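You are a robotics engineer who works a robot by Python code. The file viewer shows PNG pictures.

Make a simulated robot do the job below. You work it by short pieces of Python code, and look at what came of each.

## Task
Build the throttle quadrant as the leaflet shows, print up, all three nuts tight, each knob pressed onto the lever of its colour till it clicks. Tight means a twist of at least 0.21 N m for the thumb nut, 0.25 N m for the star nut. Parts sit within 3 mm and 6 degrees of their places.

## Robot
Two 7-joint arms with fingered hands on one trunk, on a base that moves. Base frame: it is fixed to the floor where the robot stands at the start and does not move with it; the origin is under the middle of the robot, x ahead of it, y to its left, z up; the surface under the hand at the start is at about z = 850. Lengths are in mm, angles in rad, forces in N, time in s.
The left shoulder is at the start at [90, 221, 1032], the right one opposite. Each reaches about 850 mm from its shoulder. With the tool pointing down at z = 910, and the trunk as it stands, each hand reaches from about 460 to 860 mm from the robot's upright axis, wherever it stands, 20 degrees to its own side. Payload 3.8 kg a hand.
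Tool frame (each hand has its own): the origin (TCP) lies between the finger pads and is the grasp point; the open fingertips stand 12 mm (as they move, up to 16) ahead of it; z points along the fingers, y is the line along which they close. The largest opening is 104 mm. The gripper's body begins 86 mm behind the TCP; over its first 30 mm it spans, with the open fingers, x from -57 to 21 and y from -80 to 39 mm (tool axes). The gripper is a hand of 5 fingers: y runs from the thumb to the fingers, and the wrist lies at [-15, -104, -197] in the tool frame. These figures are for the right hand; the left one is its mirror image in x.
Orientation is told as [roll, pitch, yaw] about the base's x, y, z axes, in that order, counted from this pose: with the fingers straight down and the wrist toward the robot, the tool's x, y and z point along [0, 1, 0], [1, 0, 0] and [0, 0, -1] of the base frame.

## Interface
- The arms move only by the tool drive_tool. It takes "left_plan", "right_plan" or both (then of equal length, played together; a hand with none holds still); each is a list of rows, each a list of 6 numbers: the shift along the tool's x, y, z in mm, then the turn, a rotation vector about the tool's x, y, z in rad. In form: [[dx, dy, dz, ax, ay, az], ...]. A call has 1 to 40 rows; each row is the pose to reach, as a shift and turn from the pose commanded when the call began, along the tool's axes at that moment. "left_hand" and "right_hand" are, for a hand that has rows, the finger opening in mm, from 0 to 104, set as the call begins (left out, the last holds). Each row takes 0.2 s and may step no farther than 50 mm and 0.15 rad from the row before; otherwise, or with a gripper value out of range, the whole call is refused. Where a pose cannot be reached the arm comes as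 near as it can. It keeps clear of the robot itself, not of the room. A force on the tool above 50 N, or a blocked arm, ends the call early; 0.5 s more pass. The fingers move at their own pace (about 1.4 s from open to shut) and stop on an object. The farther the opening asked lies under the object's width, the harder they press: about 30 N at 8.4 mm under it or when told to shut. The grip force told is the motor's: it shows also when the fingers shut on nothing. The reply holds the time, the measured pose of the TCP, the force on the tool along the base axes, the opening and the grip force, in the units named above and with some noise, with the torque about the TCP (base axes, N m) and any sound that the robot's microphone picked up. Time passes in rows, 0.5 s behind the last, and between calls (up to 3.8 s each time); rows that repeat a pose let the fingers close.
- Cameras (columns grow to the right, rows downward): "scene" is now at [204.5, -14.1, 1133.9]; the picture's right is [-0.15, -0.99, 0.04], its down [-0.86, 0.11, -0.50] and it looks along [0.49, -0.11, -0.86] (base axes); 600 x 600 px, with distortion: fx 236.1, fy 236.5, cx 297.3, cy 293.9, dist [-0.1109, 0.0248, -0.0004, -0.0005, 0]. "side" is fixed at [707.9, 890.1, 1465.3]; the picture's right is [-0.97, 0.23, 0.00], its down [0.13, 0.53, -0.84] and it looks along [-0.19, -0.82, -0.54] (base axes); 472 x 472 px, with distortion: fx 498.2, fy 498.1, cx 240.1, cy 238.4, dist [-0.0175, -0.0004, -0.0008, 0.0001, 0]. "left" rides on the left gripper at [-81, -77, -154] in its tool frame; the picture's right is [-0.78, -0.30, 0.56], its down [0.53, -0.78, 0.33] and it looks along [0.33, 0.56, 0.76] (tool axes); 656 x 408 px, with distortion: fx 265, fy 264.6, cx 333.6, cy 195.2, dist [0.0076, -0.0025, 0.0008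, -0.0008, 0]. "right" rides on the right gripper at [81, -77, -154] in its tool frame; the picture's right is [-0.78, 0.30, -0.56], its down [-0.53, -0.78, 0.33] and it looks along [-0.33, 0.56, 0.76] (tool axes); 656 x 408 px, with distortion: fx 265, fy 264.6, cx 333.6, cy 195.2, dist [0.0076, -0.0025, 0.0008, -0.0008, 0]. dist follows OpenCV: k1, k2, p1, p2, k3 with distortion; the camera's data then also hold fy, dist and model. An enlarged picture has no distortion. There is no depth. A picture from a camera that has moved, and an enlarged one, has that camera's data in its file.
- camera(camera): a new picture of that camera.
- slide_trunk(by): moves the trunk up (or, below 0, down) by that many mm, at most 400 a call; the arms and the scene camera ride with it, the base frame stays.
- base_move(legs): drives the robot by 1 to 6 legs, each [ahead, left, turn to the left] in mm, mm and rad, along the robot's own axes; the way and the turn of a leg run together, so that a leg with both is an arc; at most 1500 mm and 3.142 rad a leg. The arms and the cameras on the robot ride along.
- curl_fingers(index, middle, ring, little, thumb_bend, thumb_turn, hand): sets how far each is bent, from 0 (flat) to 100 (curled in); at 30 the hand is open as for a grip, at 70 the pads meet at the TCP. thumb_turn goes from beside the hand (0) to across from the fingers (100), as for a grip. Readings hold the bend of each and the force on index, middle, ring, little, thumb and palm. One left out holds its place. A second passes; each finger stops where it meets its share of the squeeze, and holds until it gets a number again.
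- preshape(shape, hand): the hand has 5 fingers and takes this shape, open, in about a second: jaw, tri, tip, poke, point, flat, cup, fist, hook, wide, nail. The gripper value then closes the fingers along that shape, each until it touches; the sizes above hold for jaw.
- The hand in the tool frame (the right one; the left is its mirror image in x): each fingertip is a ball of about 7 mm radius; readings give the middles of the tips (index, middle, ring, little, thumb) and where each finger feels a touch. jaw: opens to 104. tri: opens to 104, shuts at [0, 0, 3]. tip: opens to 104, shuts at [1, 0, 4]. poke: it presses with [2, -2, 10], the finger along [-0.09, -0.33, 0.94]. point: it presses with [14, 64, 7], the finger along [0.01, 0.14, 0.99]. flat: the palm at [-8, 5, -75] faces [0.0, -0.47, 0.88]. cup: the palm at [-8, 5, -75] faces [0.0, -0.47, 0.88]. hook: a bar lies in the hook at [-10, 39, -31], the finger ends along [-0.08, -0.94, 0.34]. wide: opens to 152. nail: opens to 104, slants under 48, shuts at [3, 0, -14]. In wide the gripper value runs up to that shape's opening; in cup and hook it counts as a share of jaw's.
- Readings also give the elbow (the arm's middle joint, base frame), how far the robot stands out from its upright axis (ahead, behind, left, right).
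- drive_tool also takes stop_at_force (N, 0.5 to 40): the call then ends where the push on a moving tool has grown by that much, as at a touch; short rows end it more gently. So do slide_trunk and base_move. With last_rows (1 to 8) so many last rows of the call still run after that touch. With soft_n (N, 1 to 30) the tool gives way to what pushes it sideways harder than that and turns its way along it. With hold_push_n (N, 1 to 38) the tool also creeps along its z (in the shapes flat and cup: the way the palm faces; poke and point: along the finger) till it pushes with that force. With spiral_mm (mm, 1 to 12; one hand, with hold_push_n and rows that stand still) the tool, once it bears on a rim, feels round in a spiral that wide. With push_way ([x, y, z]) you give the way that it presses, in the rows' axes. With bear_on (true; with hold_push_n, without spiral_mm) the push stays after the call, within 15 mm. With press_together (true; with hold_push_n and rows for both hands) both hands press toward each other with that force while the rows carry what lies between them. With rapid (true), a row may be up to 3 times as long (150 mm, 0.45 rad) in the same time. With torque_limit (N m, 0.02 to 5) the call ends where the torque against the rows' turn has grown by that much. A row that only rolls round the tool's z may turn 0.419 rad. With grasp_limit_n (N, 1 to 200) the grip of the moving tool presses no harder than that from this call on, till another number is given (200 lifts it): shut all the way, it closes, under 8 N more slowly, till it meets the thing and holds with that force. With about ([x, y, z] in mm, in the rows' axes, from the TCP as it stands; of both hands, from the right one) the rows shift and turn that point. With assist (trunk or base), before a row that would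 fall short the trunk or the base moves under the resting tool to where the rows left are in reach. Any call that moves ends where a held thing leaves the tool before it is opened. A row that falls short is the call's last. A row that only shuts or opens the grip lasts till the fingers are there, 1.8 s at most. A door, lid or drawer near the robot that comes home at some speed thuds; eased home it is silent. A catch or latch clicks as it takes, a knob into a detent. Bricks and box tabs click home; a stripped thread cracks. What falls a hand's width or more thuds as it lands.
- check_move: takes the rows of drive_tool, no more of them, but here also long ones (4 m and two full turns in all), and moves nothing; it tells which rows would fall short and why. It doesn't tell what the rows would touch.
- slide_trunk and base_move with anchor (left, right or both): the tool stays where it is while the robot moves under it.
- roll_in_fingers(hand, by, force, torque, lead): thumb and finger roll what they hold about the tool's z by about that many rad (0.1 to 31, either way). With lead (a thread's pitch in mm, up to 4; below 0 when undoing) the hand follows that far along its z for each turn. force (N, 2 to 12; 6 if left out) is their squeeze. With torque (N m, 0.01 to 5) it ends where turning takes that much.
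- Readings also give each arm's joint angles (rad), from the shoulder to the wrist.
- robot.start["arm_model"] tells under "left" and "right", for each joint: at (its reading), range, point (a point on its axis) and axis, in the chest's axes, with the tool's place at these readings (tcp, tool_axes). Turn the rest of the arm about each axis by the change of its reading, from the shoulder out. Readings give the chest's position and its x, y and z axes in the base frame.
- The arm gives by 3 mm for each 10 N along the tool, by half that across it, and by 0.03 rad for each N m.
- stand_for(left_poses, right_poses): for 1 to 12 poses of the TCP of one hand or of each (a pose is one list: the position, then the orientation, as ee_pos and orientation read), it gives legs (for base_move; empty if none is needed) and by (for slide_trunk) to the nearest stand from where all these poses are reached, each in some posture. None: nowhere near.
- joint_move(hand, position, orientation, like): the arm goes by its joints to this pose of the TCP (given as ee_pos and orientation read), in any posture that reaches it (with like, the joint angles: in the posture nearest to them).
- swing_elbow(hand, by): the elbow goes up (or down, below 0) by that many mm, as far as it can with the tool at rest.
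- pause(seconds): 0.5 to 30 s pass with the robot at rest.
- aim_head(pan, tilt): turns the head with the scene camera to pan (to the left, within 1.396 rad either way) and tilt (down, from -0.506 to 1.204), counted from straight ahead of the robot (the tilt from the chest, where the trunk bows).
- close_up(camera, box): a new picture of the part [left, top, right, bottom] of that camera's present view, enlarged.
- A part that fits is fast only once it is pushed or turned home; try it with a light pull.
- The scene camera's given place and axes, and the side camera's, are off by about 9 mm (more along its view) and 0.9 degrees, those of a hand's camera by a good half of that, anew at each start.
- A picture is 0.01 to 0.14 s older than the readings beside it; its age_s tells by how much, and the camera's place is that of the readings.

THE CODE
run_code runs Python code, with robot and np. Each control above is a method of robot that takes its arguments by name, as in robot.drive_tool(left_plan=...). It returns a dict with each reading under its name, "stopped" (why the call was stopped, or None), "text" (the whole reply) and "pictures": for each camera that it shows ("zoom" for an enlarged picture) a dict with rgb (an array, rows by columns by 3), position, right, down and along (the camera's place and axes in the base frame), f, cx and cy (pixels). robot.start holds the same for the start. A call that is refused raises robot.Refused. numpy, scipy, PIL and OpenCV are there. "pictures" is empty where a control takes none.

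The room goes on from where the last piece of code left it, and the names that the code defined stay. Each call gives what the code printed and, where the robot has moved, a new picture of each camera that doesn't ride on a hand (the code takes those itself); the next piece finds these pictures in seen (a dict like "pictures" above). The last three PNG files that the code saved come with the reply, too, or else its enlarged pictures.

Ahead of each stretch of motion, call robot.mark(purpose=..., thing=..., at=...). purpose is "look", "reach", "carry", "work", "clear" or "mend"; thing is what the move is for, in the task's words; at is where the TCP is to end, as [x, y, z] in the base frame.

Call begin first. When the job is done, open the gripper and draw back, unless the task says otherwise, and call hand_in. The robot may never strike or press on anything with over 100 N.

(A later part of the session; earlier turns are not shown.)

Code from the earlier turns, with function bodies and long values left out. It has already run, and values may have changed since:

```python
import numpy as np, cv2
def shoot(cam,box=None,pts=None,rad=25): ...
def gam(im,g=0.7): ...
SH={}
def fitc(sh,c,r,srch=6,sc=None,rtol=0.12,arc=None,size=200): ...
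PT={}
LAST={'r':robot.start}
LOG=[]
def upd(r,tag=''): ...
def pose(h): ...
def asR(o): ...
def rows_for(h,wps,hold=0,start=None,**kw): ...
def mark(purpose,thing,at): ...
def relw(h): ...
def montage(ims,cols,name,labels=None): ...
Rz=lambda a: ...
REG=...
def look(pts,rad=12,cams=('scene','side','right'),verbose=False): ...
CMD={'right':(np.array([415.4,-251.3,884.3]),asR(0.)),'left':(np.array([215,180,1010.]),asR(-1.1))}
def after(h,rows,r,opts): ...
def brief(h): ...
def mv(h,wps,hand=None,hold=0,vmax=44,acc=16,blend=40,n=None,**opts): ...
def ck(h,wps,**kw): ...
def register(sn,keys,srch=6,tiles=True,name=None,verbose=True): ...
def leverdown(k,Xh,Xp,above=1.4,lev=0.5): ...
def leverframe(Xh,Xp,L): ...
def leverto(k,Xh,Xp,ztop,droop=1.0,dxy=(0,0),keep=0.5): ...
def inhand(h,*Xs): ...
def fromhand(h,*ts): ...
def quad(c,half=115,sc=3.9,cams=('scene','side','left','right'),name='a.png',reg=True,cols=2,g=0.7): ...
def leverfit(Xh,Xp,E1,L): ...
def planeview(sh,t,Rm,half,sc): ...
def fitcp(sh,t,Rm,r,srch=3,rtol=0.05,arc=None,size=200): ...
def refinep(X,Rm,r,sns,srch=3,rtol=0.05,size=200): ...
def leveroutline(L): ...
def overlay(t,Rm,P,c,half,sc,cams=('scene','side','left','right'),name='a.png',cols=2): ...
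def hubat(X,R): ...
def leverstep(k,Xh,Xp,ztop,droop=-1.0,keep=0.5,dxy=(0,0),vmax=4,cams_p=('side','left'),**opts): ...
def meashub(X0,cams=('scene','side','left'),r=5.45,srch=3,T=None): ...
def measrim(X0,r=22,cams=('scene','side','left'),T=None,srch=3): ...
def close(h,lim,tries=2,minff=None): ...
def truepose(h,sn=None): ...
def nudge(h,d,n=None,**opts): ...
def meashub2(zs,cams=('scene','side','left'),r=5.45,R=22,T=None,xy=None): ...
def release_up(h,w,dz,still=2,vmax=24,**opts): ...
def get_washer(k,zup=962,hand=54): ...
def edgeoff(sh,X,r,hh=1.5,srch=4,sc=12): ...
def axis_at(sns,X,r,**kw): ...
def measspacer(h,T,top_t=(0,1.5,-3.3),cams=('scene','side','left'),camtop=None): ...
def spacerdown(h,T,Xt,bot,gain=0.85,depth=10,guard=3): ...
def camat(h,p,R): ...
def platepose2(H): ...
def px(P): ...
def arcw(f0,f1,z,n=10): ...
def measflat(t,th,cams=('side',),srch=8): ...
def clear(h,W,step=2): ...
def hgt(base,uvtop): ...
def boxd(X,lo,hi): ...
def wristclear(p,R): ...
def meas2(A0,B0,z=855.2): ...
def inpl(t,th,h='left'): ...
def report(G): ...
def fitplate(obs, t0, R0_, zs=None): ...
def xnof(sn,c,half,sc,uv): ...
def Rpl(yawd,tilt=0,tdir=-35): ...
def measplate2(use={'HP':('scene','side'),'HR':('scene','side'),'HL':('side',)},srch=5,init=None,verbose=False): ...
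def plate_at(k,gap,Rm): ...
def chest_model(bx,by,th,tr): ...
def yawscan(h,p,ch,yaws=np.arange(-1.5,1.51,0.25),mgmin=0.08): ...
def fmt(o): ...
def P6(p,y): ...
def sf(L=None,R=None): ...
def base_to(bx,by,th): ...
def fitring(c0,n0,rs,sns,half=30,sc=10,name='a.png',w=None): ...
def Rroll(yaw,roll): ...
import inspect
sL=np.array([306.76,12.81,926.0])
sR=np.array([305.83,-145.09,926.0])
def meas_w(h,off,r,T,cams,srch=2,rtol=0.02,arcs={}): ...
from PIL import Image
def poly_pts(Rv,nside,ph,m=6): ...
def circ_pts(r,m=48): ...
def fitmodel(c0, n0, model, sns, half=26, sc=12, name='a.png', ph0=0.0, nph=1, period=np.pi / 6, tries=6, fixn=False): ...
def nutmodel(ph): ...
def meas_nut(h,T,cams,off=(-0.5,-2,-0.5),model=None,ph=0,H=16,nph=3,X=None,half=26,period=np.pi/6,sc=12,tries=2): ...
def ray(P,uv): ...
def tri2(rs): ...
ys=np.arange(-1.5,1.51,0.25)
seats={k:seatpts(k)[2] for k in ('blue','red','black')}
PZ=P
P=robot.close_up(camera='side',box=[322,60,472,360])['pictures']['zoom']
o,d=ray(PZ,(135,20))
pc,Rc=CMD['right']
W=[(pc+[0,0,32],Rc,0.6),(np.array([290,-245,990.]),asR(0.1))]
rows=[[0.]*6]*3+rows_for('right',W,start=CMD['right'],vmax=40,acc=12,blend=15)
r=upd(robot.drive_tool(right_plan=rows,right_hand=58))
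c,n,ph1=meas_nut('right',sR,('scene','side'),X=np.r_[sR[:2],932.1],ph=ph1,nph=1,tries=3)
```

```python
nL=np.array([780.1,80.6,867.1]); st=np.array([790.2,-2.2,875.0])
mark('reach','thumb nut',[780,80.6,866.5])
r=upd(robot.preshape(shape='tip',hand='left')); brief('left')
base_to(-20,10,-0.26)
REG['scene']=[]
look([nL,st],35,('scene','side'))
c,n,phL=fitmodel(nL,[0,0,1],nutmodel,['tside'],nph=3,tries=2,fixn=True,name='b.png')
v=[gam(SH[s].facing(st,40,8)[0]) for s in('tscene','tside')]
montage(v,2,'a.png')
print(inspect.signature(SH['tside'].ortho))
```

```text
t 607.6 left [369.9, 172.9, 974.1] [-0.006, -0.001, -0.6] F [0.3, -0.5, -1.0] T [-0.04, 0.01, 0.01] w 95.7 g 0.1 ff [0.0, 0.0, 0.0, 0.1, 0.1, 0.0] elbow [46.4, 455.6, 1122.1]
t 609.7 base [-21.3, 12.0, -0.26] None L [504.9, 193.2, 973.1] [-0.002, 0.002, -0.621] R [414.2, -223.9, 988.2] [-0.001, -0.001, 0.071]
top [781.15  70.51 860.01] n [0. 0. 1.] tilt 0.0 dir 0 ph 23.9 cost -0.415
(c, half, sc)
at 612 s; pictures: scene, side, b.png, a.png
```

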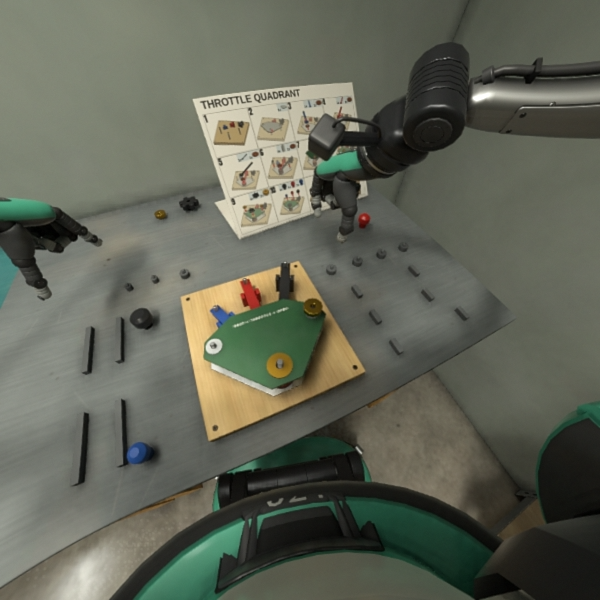

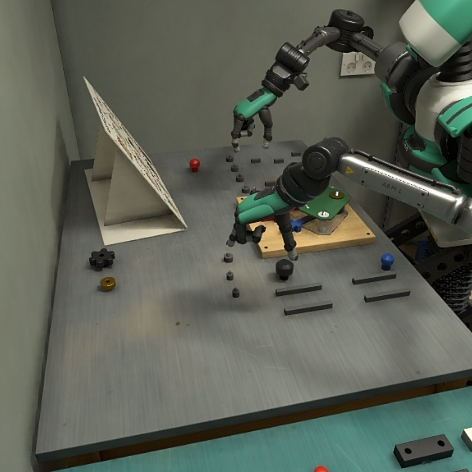

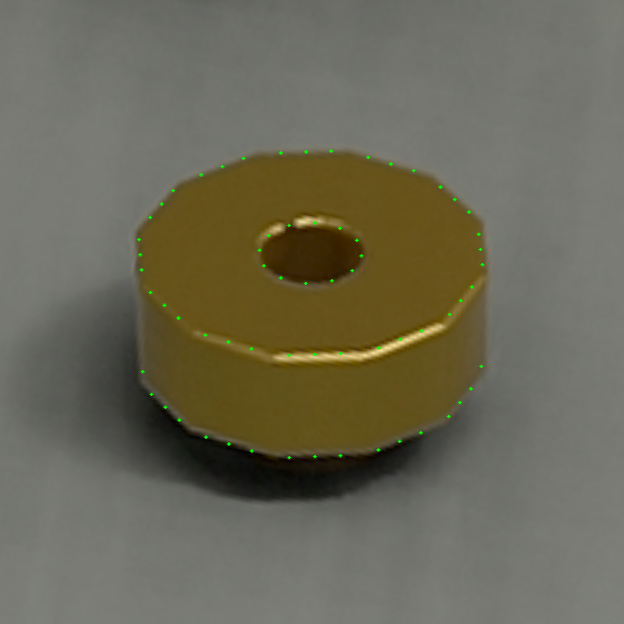

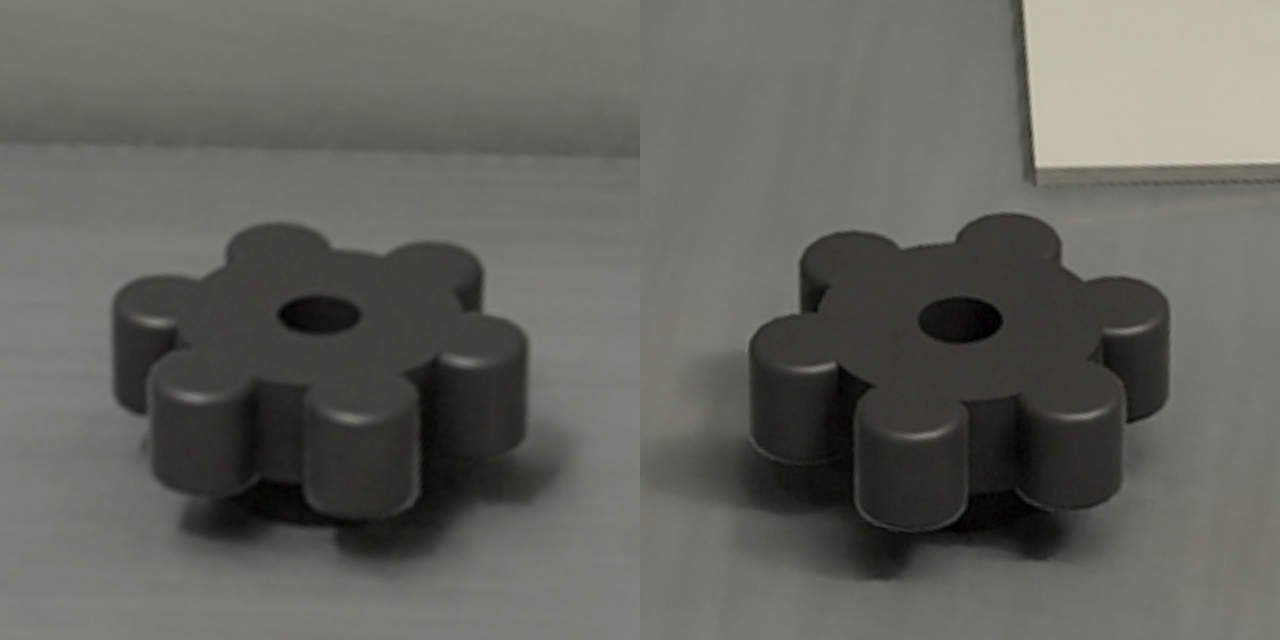

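```python
def starpts(ph,Rc=20.3,rl=7.0):
    P=[];T=[]
    for k in range(6):
        a0=ph+k*np.pi/3; cc=Rc*np.array([np.cos(a0),np.sin(a0)])
        for b in np.linspace(-1.65,1.65,12): P.append(cc+rl*np.array([np.cos(a0+b),np.sin(a0+b)])); T.append([-np.sin(a0+b),np.cos(a0+b)])
    return np.array(P),np.array(T)
def starmodel(ph):
    return [starpts(ph)+(-0.3,0),circ_pts(5.3,30)+(-0.1,0),starpts(ph)+(-14.5,1)]
c,n,phS=fitmodel(st,[0,0,1],starmodel,['tscene','tside'],nph=6,period=np.pi/3,tries=1,fixn=True,half=38,sc=9)
pc,Rc=CMD['left']; RL=asR(-0.37)
WL=[(np.r_[740,100,935],RL),(np.r_[nL[:2],900],RL),(np.r_[nL[:2],867.5],RL,0.7)]
clear('left',WL,2); _=ck('left',WL)
```

```text
top [790.05  -1.99 875.32] n [0. 0. 1.] tilt 0.0 dir 0 ph 17.5 cost -0.583
0 tcp [512. 191. 972.] wrist [ 436.  263. 1169.] cam [ 402.  169. 1126.] err 0.0 mg 0.37 elbow [ 195.  483. 1122.]
2 tcp [565. 169. 963.] wrist [ 485.  237. 1160.] cam [ 458.  141. 1118.] err 0.0 mg 0.55 elbow [ 246.  459. 1112.]
4 tcp [643. 139. 951.] wrist [ 557.  199. 1148.] cam [ 537.  102. 1105.] err 0.0 mg 0.86 elbow [ 308.  409. 1098.]
6 tcp [720. 108. 938.] wrist [ 630.  161. 1135.] cam [ 618.   62. 1092.] err 0.0 mg 0.91 elbow [ 356.  339. 1091.]
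8 tcp [778.  82. 897.] wrist [ 686.  133. 1094.] cam [ 677.   34. 1051.] err 0.0 mg 0.74 elbow [ 381.  258. 1081.]
10 tcp [780.  81. 868.] wrist [ 689.  132. 1064.] cam [ 679.   33. 1022.] err 0.0 mg 0.69 elbow [ 381.  250. 1068.]
10 tcp [780.  81. 868.] wrist [ 689.  132. 1064.] cam [ 679.   33. 1022.] err 0.0 mg 0.69 elbow [ 381.  250. 1068.]
[ 1.53  0.5  -1.22  0.73  1.2  -0.94  0.1 ]
11 rows: every row is in reach
at 614 s; pictures: scene, side, a.png
```

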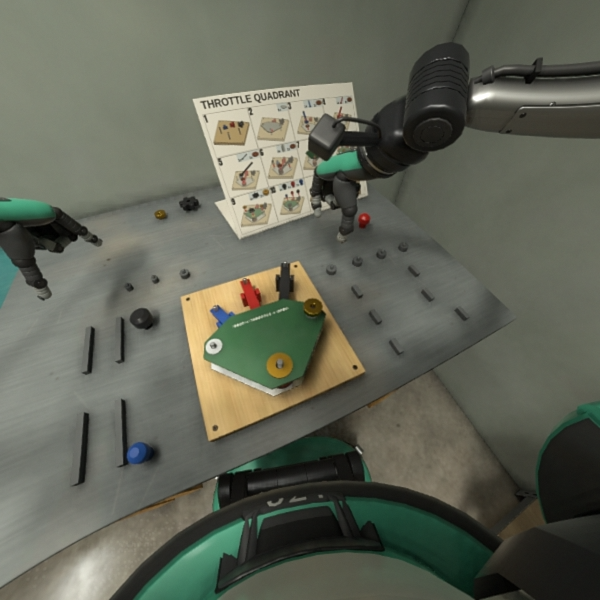

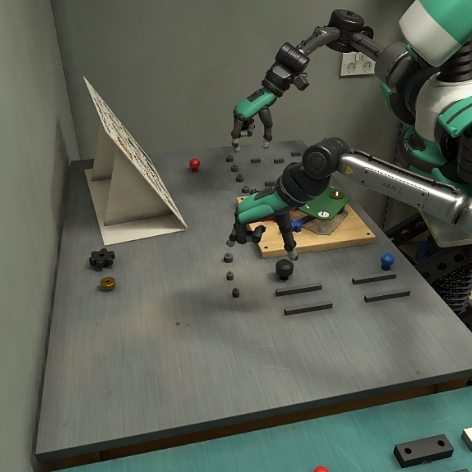

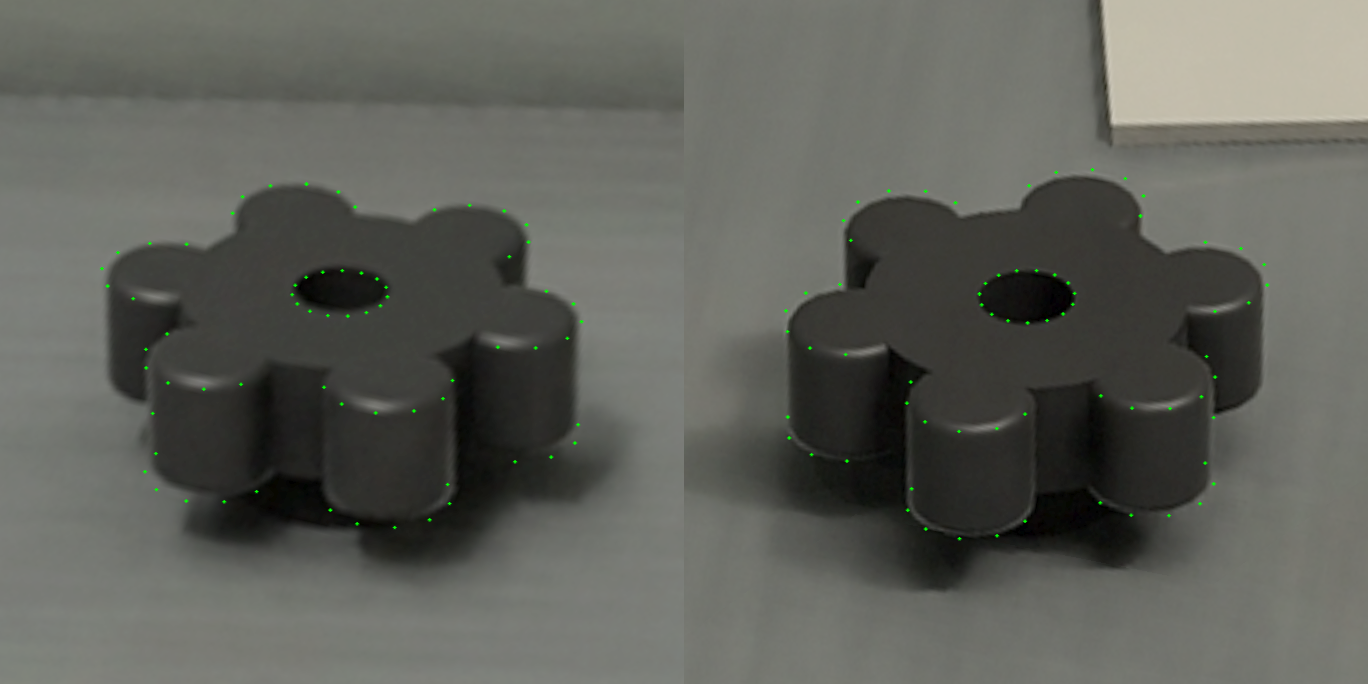

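```python
mv('left',WL,hand=46)
REG['left']=[]
look([nL],35,('left','side'))
p,R=pose('left')
Y,rr,xn,v=fitc(SH['tleft'],nL,4.3,srch=3,rtol=0.1,size=300); print('nut',Y,rr,'in tool',R.T@(Y-p), 'by PT',R.T@(nL-p))
print(LAST['r']['left_fingertips'])
montage([v,gam(SH['tleft'].facing(nL,37.5,4)[0]),gam(SH['tside'].facing(nL,37.5,4)[0])],3,'a.png')
```

```text
t 618.8 left [780.7, 81.2, 867.6] [0.003, -0.001, -0.369] F [0.4, 0.1, -0.4] T [0.03, -0.02, -0.02] w 45.4 g 0.0 ff [0.1, 0.1, 0.0, 0.0, 0.1, 0.0] elbow [378.2, 250.4, 1078.7]
  off cmd [0.6 0.6 0.1] [ 0.14 -0.12  0.06]
nut [781.23  80.95 867.1 ] 4.303333333333334 in tool [-0.05  0.58  0.5 ] by PT [-0.78 -0.34  0.5 ]
[[-0.4, 29.1, 3.9], [8.7, -5.1, -47.1], [25.6, -6.9, -55.1], [36.1, -7.9, -61.1], [-0.2, -31.2, 2.8]]
at 619 s; pictures: scene, side, a.png
```

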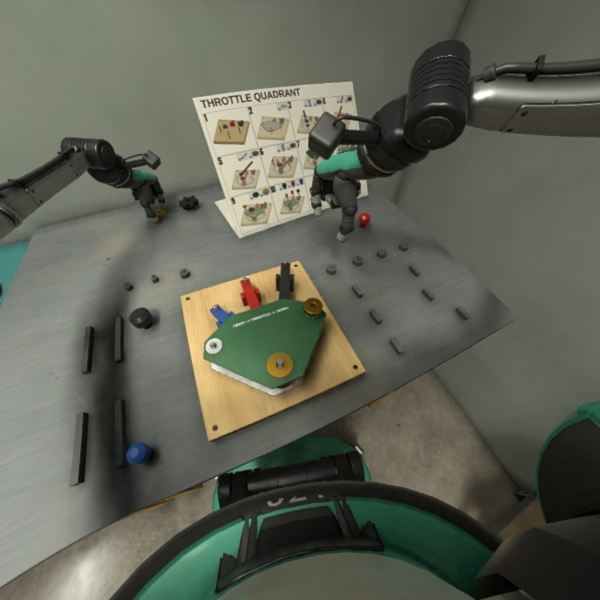

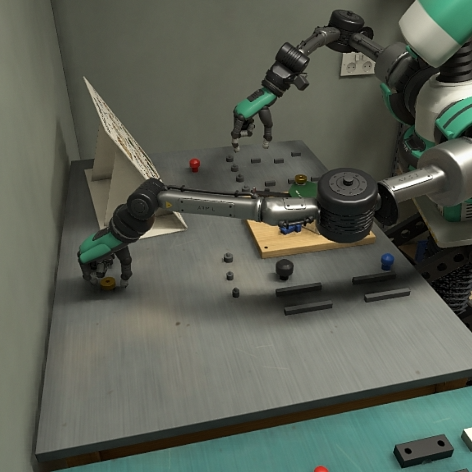

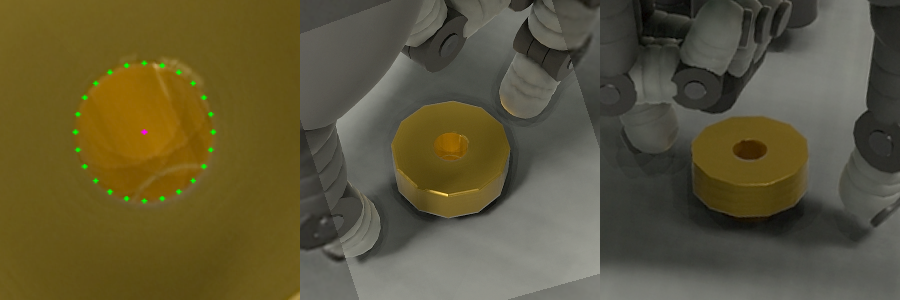

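```python
nudge('left',(0.6,-0.3,-2.2))
r=close('left',9)
pc,Rc=CMD['left']
b=LAST['r']['robot x, y, heading']
tgt=np.r_[np.array(b[:2])+Rz(b[2])[:2,:2]@[550,190],990]; print(tgt)
mark('carry','thumb nut',[306.8,12.8,946])
mv('left',[(pc+[-3,0,40],Rc,0.6),(tgt,asR(-0.75))],vmax=40,acc=12)
p,R=pose('left'); X=p+R@np.array([0,-1,-1.5])
look([X],32,('left','side'))
c,n,ph=fitmodel(X,[0,0,1],nutmodel,['tside','tleft'],nph=3,tries=2); print('in tool',R.T@(c-p))
```

```text
t 619.7 left [779.8, 80.4, 866.2] [0.003, -0.001, -0.369] F [-0.3, -0.2, -0.1] T [0.02, -0.03, 0.01] w 45.4 g 0.1 ff [0.0, 0.0, 0.0, 0.1, 0.1, 0.1] elbow [380.0, 249.8, 1078.0]
  off cmd [-0.9  0.1  0.9] [ 0.14 -0.12  0.06]
t 621.4 left [779.8, 80.4, 866.1] [0.003, -0.001, -0.369] F [0.25, 0.08, -0.02] T [0.0, 0.01, -0.01] w 20.4 g 8.8 ff [8.6, 0.0, 0.1, 0.0, 8.6, 0.0] elbow [384.1, 251.3, 1076.7]
  off cmd [-0.9  0.1  0.8] [ 0.14 -0.12  0.06]
   tips [[-1.6, 16.3, 3.7], [7.9, -3.2, -52.7], [26.0, -6.9, -61.7], [35.7, -7.3, -67.8], [0.1, -20.6, 3.0]] touch [[-0.1, 12.3, 4.6], None, None, None, [-0.7, -16.1, 2.8]]
[558.66  54.12 990.  ]
t 624.0 left [557.1, 52.4, 990.5] [0.002, -0.003, -0.747] F [0.8, -0.4, -0.3] T [0.01, 0.04, -0.01] w 21.4 g 8.6 ff [8.5, 0.0, 0.0, 0.0, 8.5, 0.0] elbow [312.3, 405.3, 1114.6]
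  off cmd [-1.6 -1.7  0.5] [-0.03 -0.2   0.17]
top [556.06  54.76 991.94] n [ 0.04 -0.01  1.  ] tilt 2.5 dir -19 ph 10.0 cost -0.593
in tool [ 1.02 -2.36 -1.44]
at 624 s; pictures: scene, side, a.png
```

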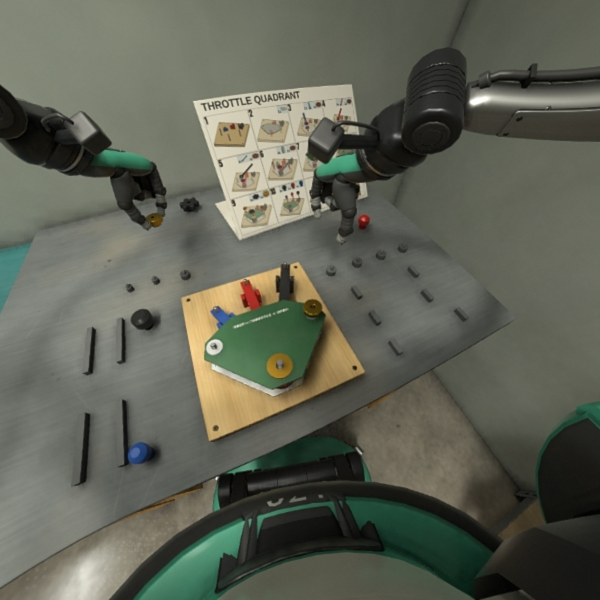

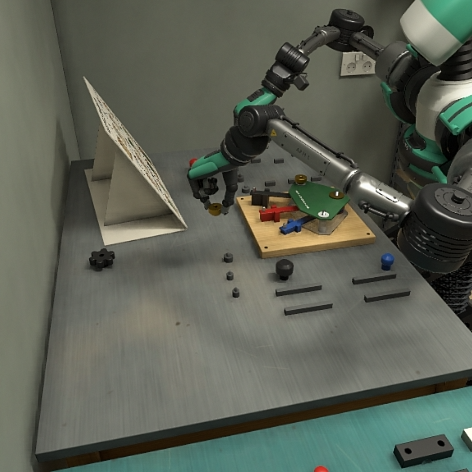

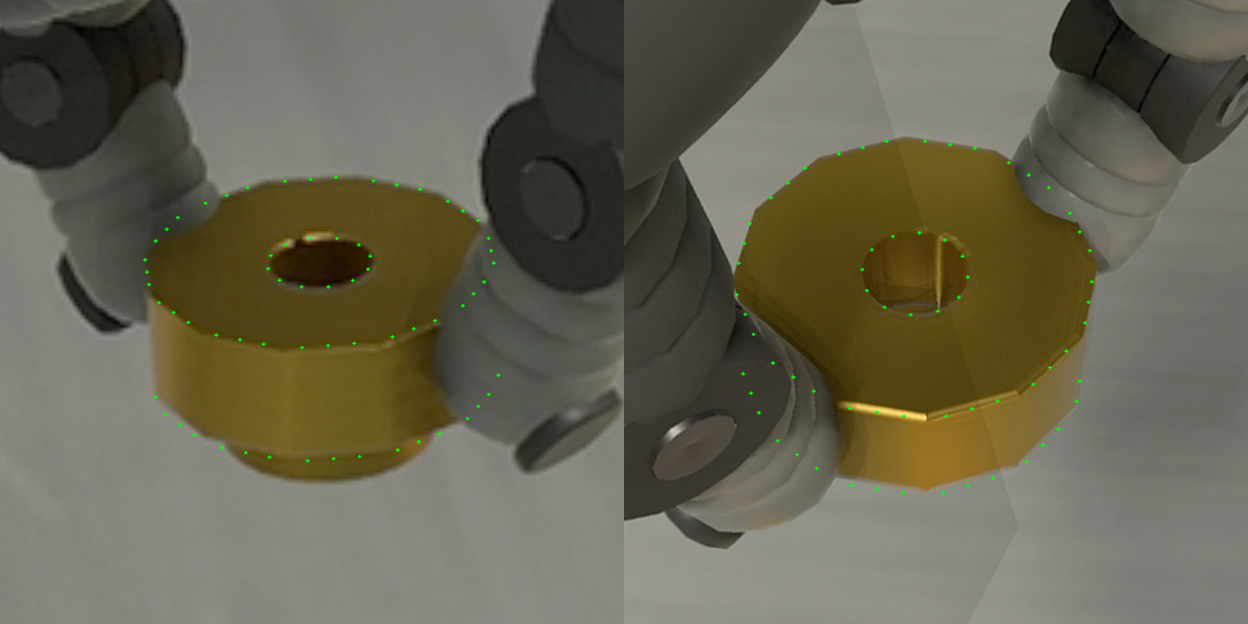

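```python
mark('reach','star nut',[790,-2,872])
base_to(-22,12,0.35)
pc,Rc=CMD['right']; RS=asR(-0.218)
WR=[(np.r_[740,10,945],RS),(np.r_[st[:2],910],RS),(np.r_[st[:2],872],RS,0.7)]
clear('right',WR,2); _=ck('right',WR)
```

```text
t 626.2 base [-23.0, 7.5, 0.345] None L [429.0, 375.7, 990.5] [0.003, -0.002, -0.14] R [468.0, 66.1, 990.4] [-0.002, -0.001, 0.682]
0 tcp [475.  65. 989.] wrist [ 402.  -11. 1186.] cam [ 364.   82. 1143.] err 0.0 mg 0.35 elbow [ 345. -336. 1189.]
2 tcp [531.  53. 980.] wrist [ 445.   -8. 1177.] cam [ 425.   90. 1134.] err 0.0 mg 0.50 elbow [ 356. -325. 1174.]
4 tcp [611.  37. 967.] wrist [ 512.    0. 1164.] cam [ 518.  100. 1120.] err 0.0 mg 0.76 elbow [ 372. -298. 1160.]
6 tcp [690.  20. 953.] wrist [ 586.   11. 1150.] cam [ 618.  105. 1107.] err 0.0 mg 0.72 elbow [ 390. -254. 1148.]
8 tcp [767.   3. 926.] wrist [ 662.   11. 1123.] cam [ 709.   99. 1080.] err 0.0 mg 0.80 elbow [ 401. -189. 1126.]
10 tcp [790.  -2. 879.] wrist [ 685.    6. 1076.] cam [ 733.   94. 1033.] err 0.0 mg 0.60 elbow [ 400. -157. 1100.]
11 tcp [790.  -2. 872.] wrist [ 685.    6. 1069.] cam [ 733.   94. 1026.] err 0.0 mg 0.59 elbow [ 399. -156. 1095.]
[ 1.65  0.37 -1.54  0.63  1.   -1.08  0.97]
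12 rows: every row is in reach
at 626 s; pictures: scene, side
```

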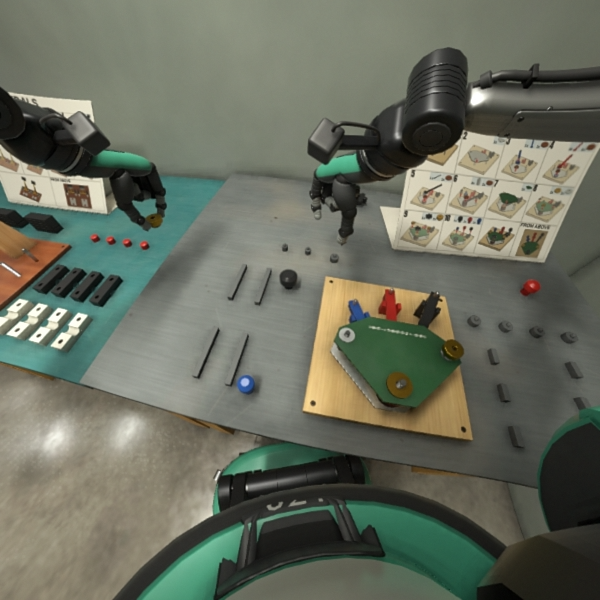

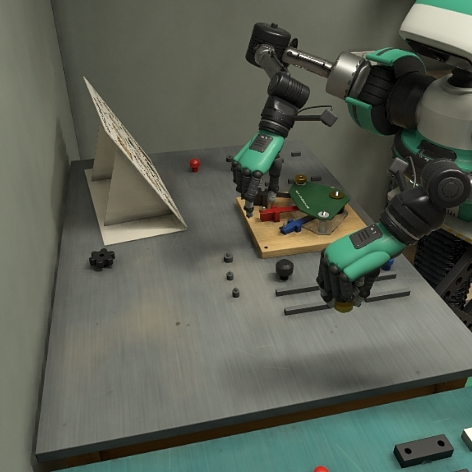

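```python
mv('right',WR,hand=64)
REG['right']=[]
look([st],40,('right','side'))
p,R=pose('right')
Y,rr,xn,v=fitc(SH['tright'],st,5.3,srch=3,rtol=0.1,size=300); print('star',Y,rr,'in tool',R.T@(Y-p), 'by PT',R.T@(st-p))
print(LAST['r']['right_fingertips'])
montage([v,gam(SH['tright'].facing(st,50,3)[0]),gam(SH['tside'].facing(st,50,3)[0])],3,'a.png')
```

```text
t 628.9 right [789.9, -2.4, 870.6] [-0.003, 0.0, -0.218] F [-0.6, 0.2, 0.4] T [0.01, -0.01, -0.02] w 64.1 g 0.1 ff [0.1, 0.0, 0.0, 0.0, 0.0, 0.1] elbow [399.6, -147.7, 1120.9]
  off cmd [-0.3 -0.2 -1.4] [-0.17  0.04  0.  ]
star [792.19  -3.31 875.  ] 5.365833333333334 in tool [-0.41  2.43 -4.4 ] by PT [ 0.25  0.25 -4.4 ]
[[0.1, 39.4, 3.6], [-9.0, -4.3, -46.9], [-25.0, -6.9, -54.8], [-37.0, -8.6, -62.4], [-0.3, -38.9, 3.2]]
at 629 s; pictures: scene, side, a.png
```

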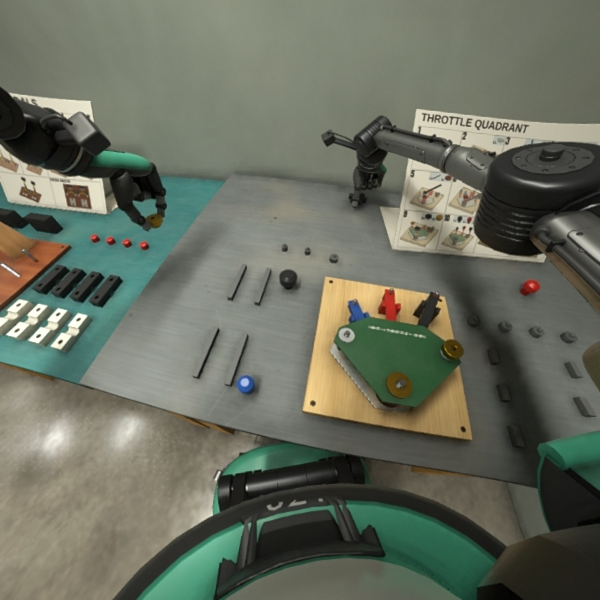

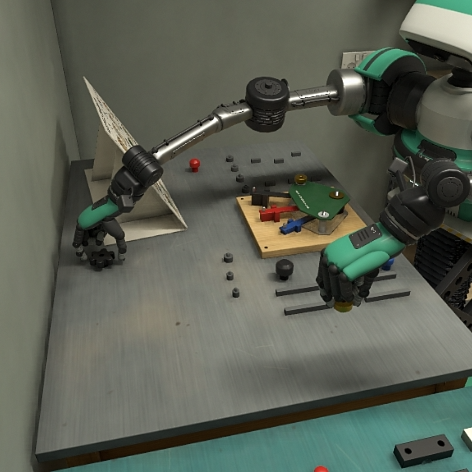

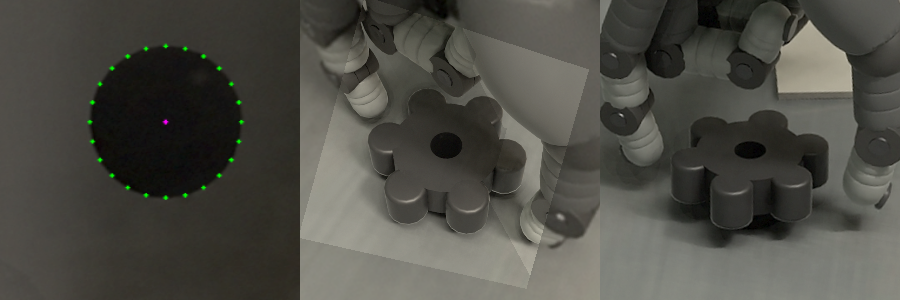

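```python
r=close('right',10)
p,R=pose('right'); X=p+R@np.array([0,0,-4.4])
look([X],40,('right','side'))
def starmodel(ph):
    return [starpts(ph,19.8,6.8)+(-0.3,0),circ_pts(5.3,30)+(-0.1,0),starpts(ph,19.8,6.8)+(-14.2,1)]
c,n,ph=fitmodel(X,[0,0,1],starmodel,['tside','tright'],ph0=phS,nph=1,period=np.pi/3,tries=3,half=40,sc=8); print('in tool',R.T@(c-p))
```

```text
t 631.4 right [789.9, -2.5, 870.7] [-0.003, -0.001, -0.218] F [0.13, 0.13, -0.09] T [-0.02, -0.01, 0.02] w 33.5 g 4.5 ff [6.9, 0.0, 0.0, 0.0, 4.7, 0.1] elbow [399.6, -147.7, 1120.9]
  off cmd [-0.3 -0.3 -1.3] [-0.18 -0.02 -0.  ]
   tips [[0.0, 20.0, 3.8], [-7.8, -3.9, -55.5], [-24.8, -5.6, -62.3], [-36.1, -7.0, -68.0], [0.1, -24.9, 2.3]] touch [[0.3, 19.3, 4.9], None, None, None, [0.8, -22.3, 2.8]]
t 631.7 right [789.9, -2.5, 870.8] [-0.003, -0.001, -0.218] F [-0.58, 0.23, -0.36] T [0.02, 0.01, 0.01] w 32.8 g 4.5 ff [6.9, 0.0, 0.0, 0.0, 4.8, 0.1] elbow [399.6, -147.7, 1120.9]
   tips [[0.0, 20.0, 3.8], [-9.4, -2.8, -55.9], [-25.7, -6.0, -62.6], [-37.0, -6.1, -68.4], [0.1, -24.9, 2.3]] touch [[0.1, 18.6, 4.0], None, None, None, [0.0, -23.0, 2.9]]
t 632.0 right [789.9, -2.5, 870.7] [-0.003, -0.001, -0.218] F [-0.07, 0.44, 0.51] T [-0.01, -0.02, 0.0] w 32.8 g 4.8 ff [7.0, 0.1, 0.0, 0.0, 4.7, 0.0] elbow [399.6, -147.7, 1120.9]
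   tips [[0.0, 20.0, 3.8], [-9.4, -2.8, -55.9], [-25.7, -6.0, -62.6], [-37.0, -6.1, -68.4], [0.1, -24.9, 2.3]] touch [[0.1, 19.4, 4.0], None, None, None, [0.4, -23.1, 3.1]]
top [790.04  -4.29 873.65] n [ 0.01 -0.01  1.  ] tilt 0.5 dir -37 ph 18.0 cost -0.501
in tool [-1.73  0.53 -2.94]
at 632 s; pictures: scene, side, a.png
```

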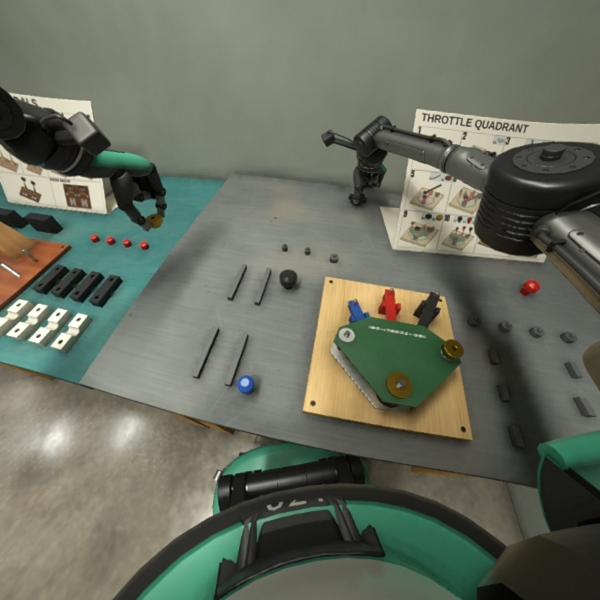

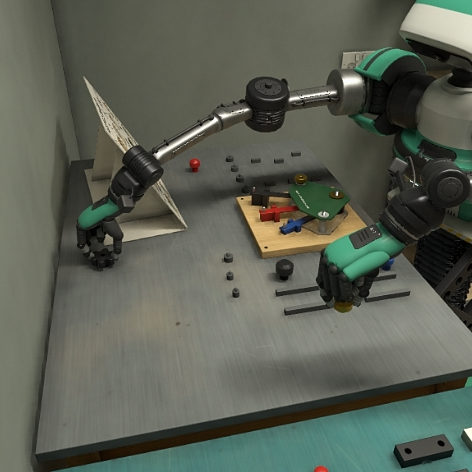

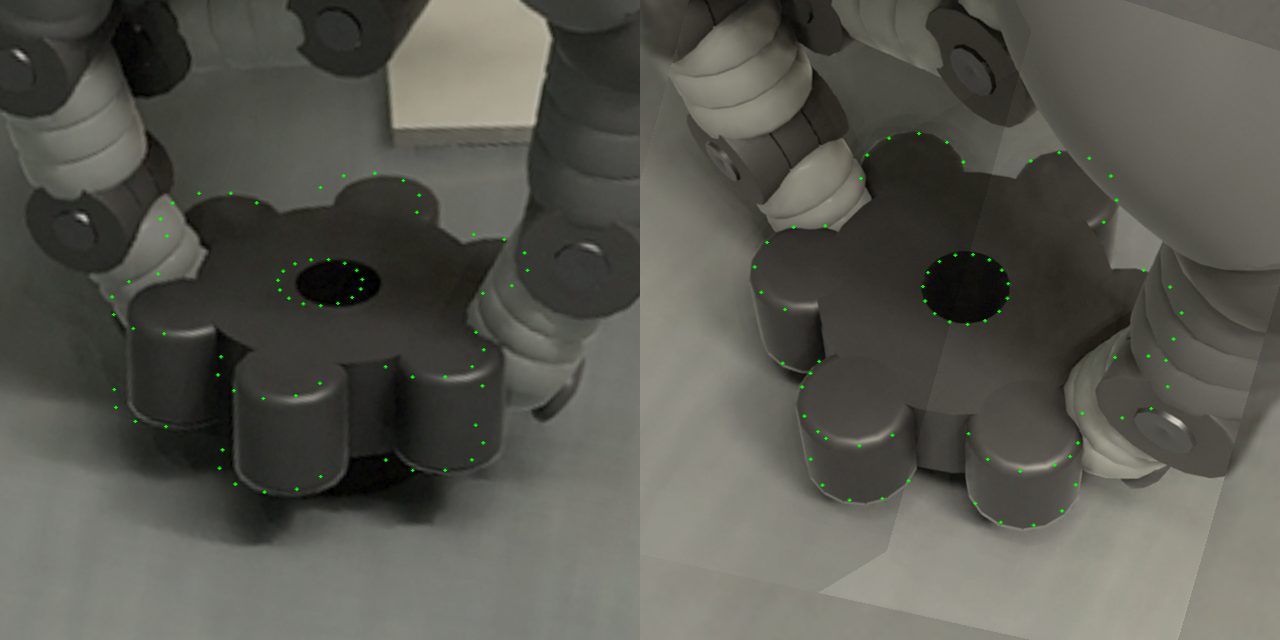

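```python
pc,Rc=CMD['right']
mark('carry','star nut',[244.3,-65.8,952])
b=LAST['r']['robot x, y, heading']
tgt=np.r_[np.array(b[:2])+Rz(b[2])[:2,:2]@[490,-200],1000]; print(tgt)
W=[(pc+[-4,2,45],Rc,0.5),(np.array([640,10,980.]),asR(0.15)),(tgt,asR(0.65))]
_=ck('right',W,vmax=34,acc=10)
mv('right',W,vmax=34,acc=10)
p,R=pose('right'); X=p+R@np.array([0,-2,-4.4])
look([X],40,('right','side'))
c,n,ph=fitmodel(X,[0,0,1],starmodel,['tside','tright'],ph0=phS+0.868,nph=1,period=np.pi/3,tries=3,half=40,sc=8); print('in tool',R.T@(c-p))
```

```text
[ 505.72  -16.06 1000.  ]
15 rows: every row is in reach
t 635.5 right [504.9, -15.5, 1000.2] [-0.005, 0.002, 0.645] F [-0.4, -0.1, 0.1] T [-0.01, -0.01, 0.01] w 30.8 g 5.0 ff [7.9, 0.0, 0.0, 0.0, 7.4, 0.0] elbow [300.4, -393.6, 1172.8]
  off cmd [-0.8  0.6  0.2] [-0.3  -0.08 -0.29]
top [ 502.39  -14.4  1003.65] n [-0.    0.01  1.  ] tilt 0.7 dir 98 ph 66.2 cost -0.672
in tool [ 2.37 -1.35 -3.46]
at 635 s; pictures: scene, side, a.png
```

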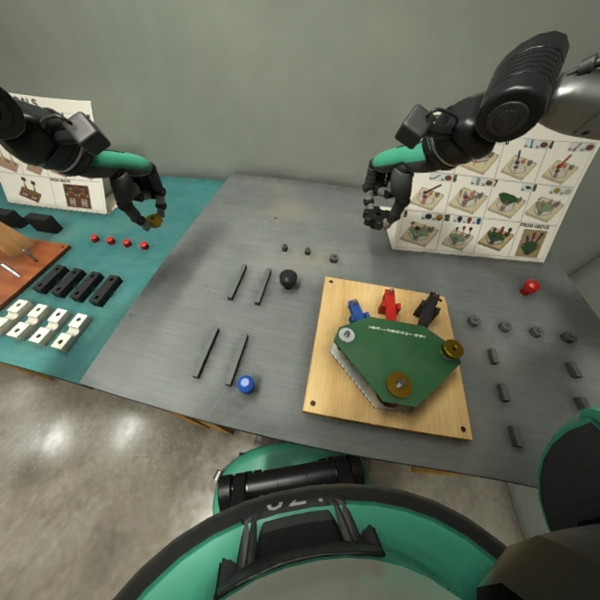

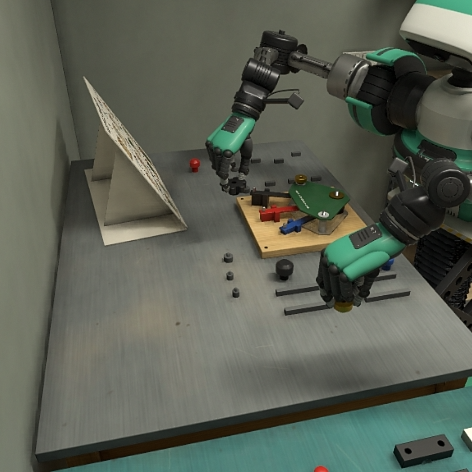

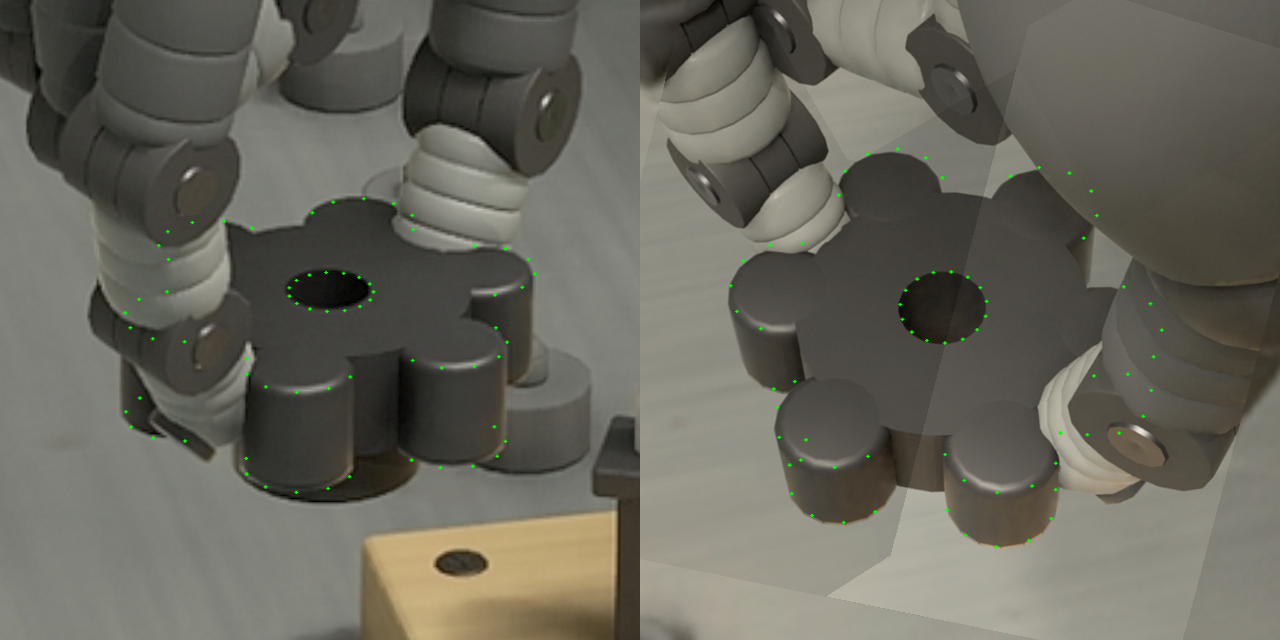

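```python
kn={'blue':np.array([212,147,875.]),'red':np.array([529.1,-409.4,875]),'black':np.array([433.5,130.9,878])}
SH['F2']=shoot('scene',pts=list(kn.values())+list(seats.values()),rad=30)
register('F2',['FL','FR','NL','NR','studP','studL'])
montage([gam(SH['F2'].facing(c_,30,6)[0]) for c_ in list(kn.values())+[s-[0,0,6] for s in seats.values()]],3,'a.png')
mark('carry','thumb nut',[306.8,12.8,946])
base_to(-220,-65,0.0)
```

```text
F2 err [-0.03 -0.54  0.43] [ 0.05 -0.   -0.01] {'FL': (1.0, 0.1), 'FR': (1.0, 0.0), 'NL': (1.0, 0.1), 'NR': (1.3, 0.0), 'studP': (1.2, 0.2), 'studL': (0.9, 0.0)}
t 637.5 base [-221.4, -65.4, 0.005] None L [326.0, 128.1, 991.4] [0.002, -0.003, -0.483] R [265.3, -266.2, 1000.8] [-0.003, -0.001, 0.303]
at 638 s; pictures: scene, side, a.png
```

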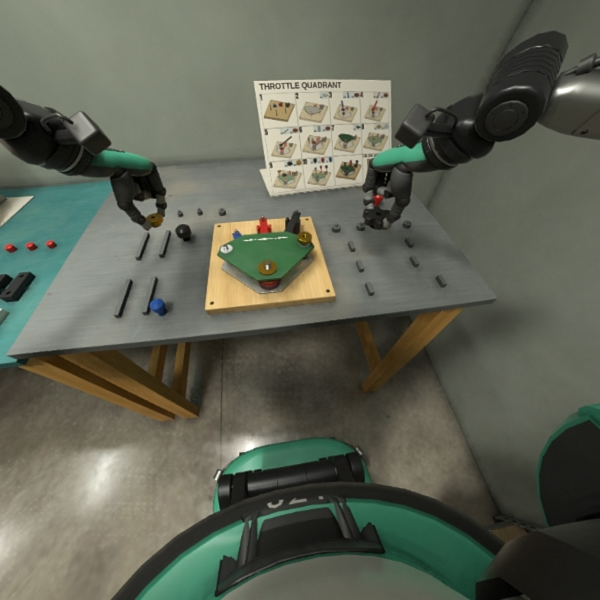

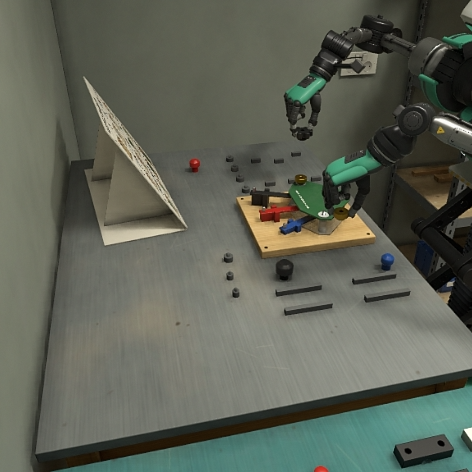

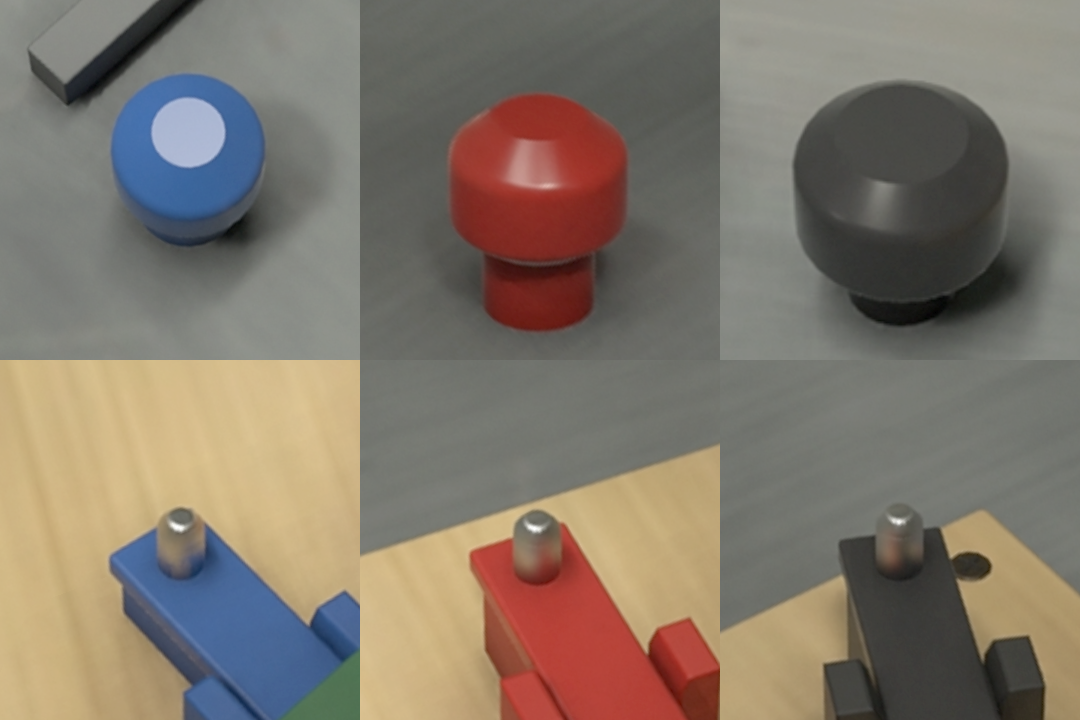

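```python
RL=asR(-0.3)
tcpL=np.r_[sL[:2]-(RL@np.array([0.3,-2.0,0]))[:2],945]
W=[(np.r_[tcpL[:2]+[2,12],968],RL),(tcpL,RL,0.6)]
_=ck('left',W)
mv('left',W,vmax=30,acc=10,blend=20)
REG['scene']=['FR','NL','NR','studP','FL']; REG['left']=['FR','NR','studP','NL','FL']
c,n,ph=meas_nut('left',sL,('scene','side','left'),off=(0.3,-2,-1.5),nph=3,tries=2)
```

```text
6 rows: every row is in reach
t 639.4 left [312.2, 12.6, 945.1] [0.0, 0.002, -0.298] F [-0.3, -0.1, -1.4] T [0.0, 0.01, -0.01] w 20.9 g 8.6 ff [8.5, 0.1, 0.0, 0.0, 8.5, 0.0] elbow [60.7, 345.3, 1102.1]
  off cmd [3.6 0.7 0.1] [0.03 0.11 0.11]
tleft err [ 0.59 -1.02 -1.21] [-0.02 -0.2   0.3 ] {'FR': (0.9, 0.1), 'studP': (0.6, 0.1), 'FL': (2.3, 1.0)}
top [309.17  14.38 946.79] n [ 0.04 -0.02  1.  ] tilt 2.6 dir -21 ph 2.7 cost -0.786
bottom off [1.74 1.83 4.81] top in tool [ 0.81 -3.42 -1.68]
at 639 s; pictures: scene, side, a.png
```

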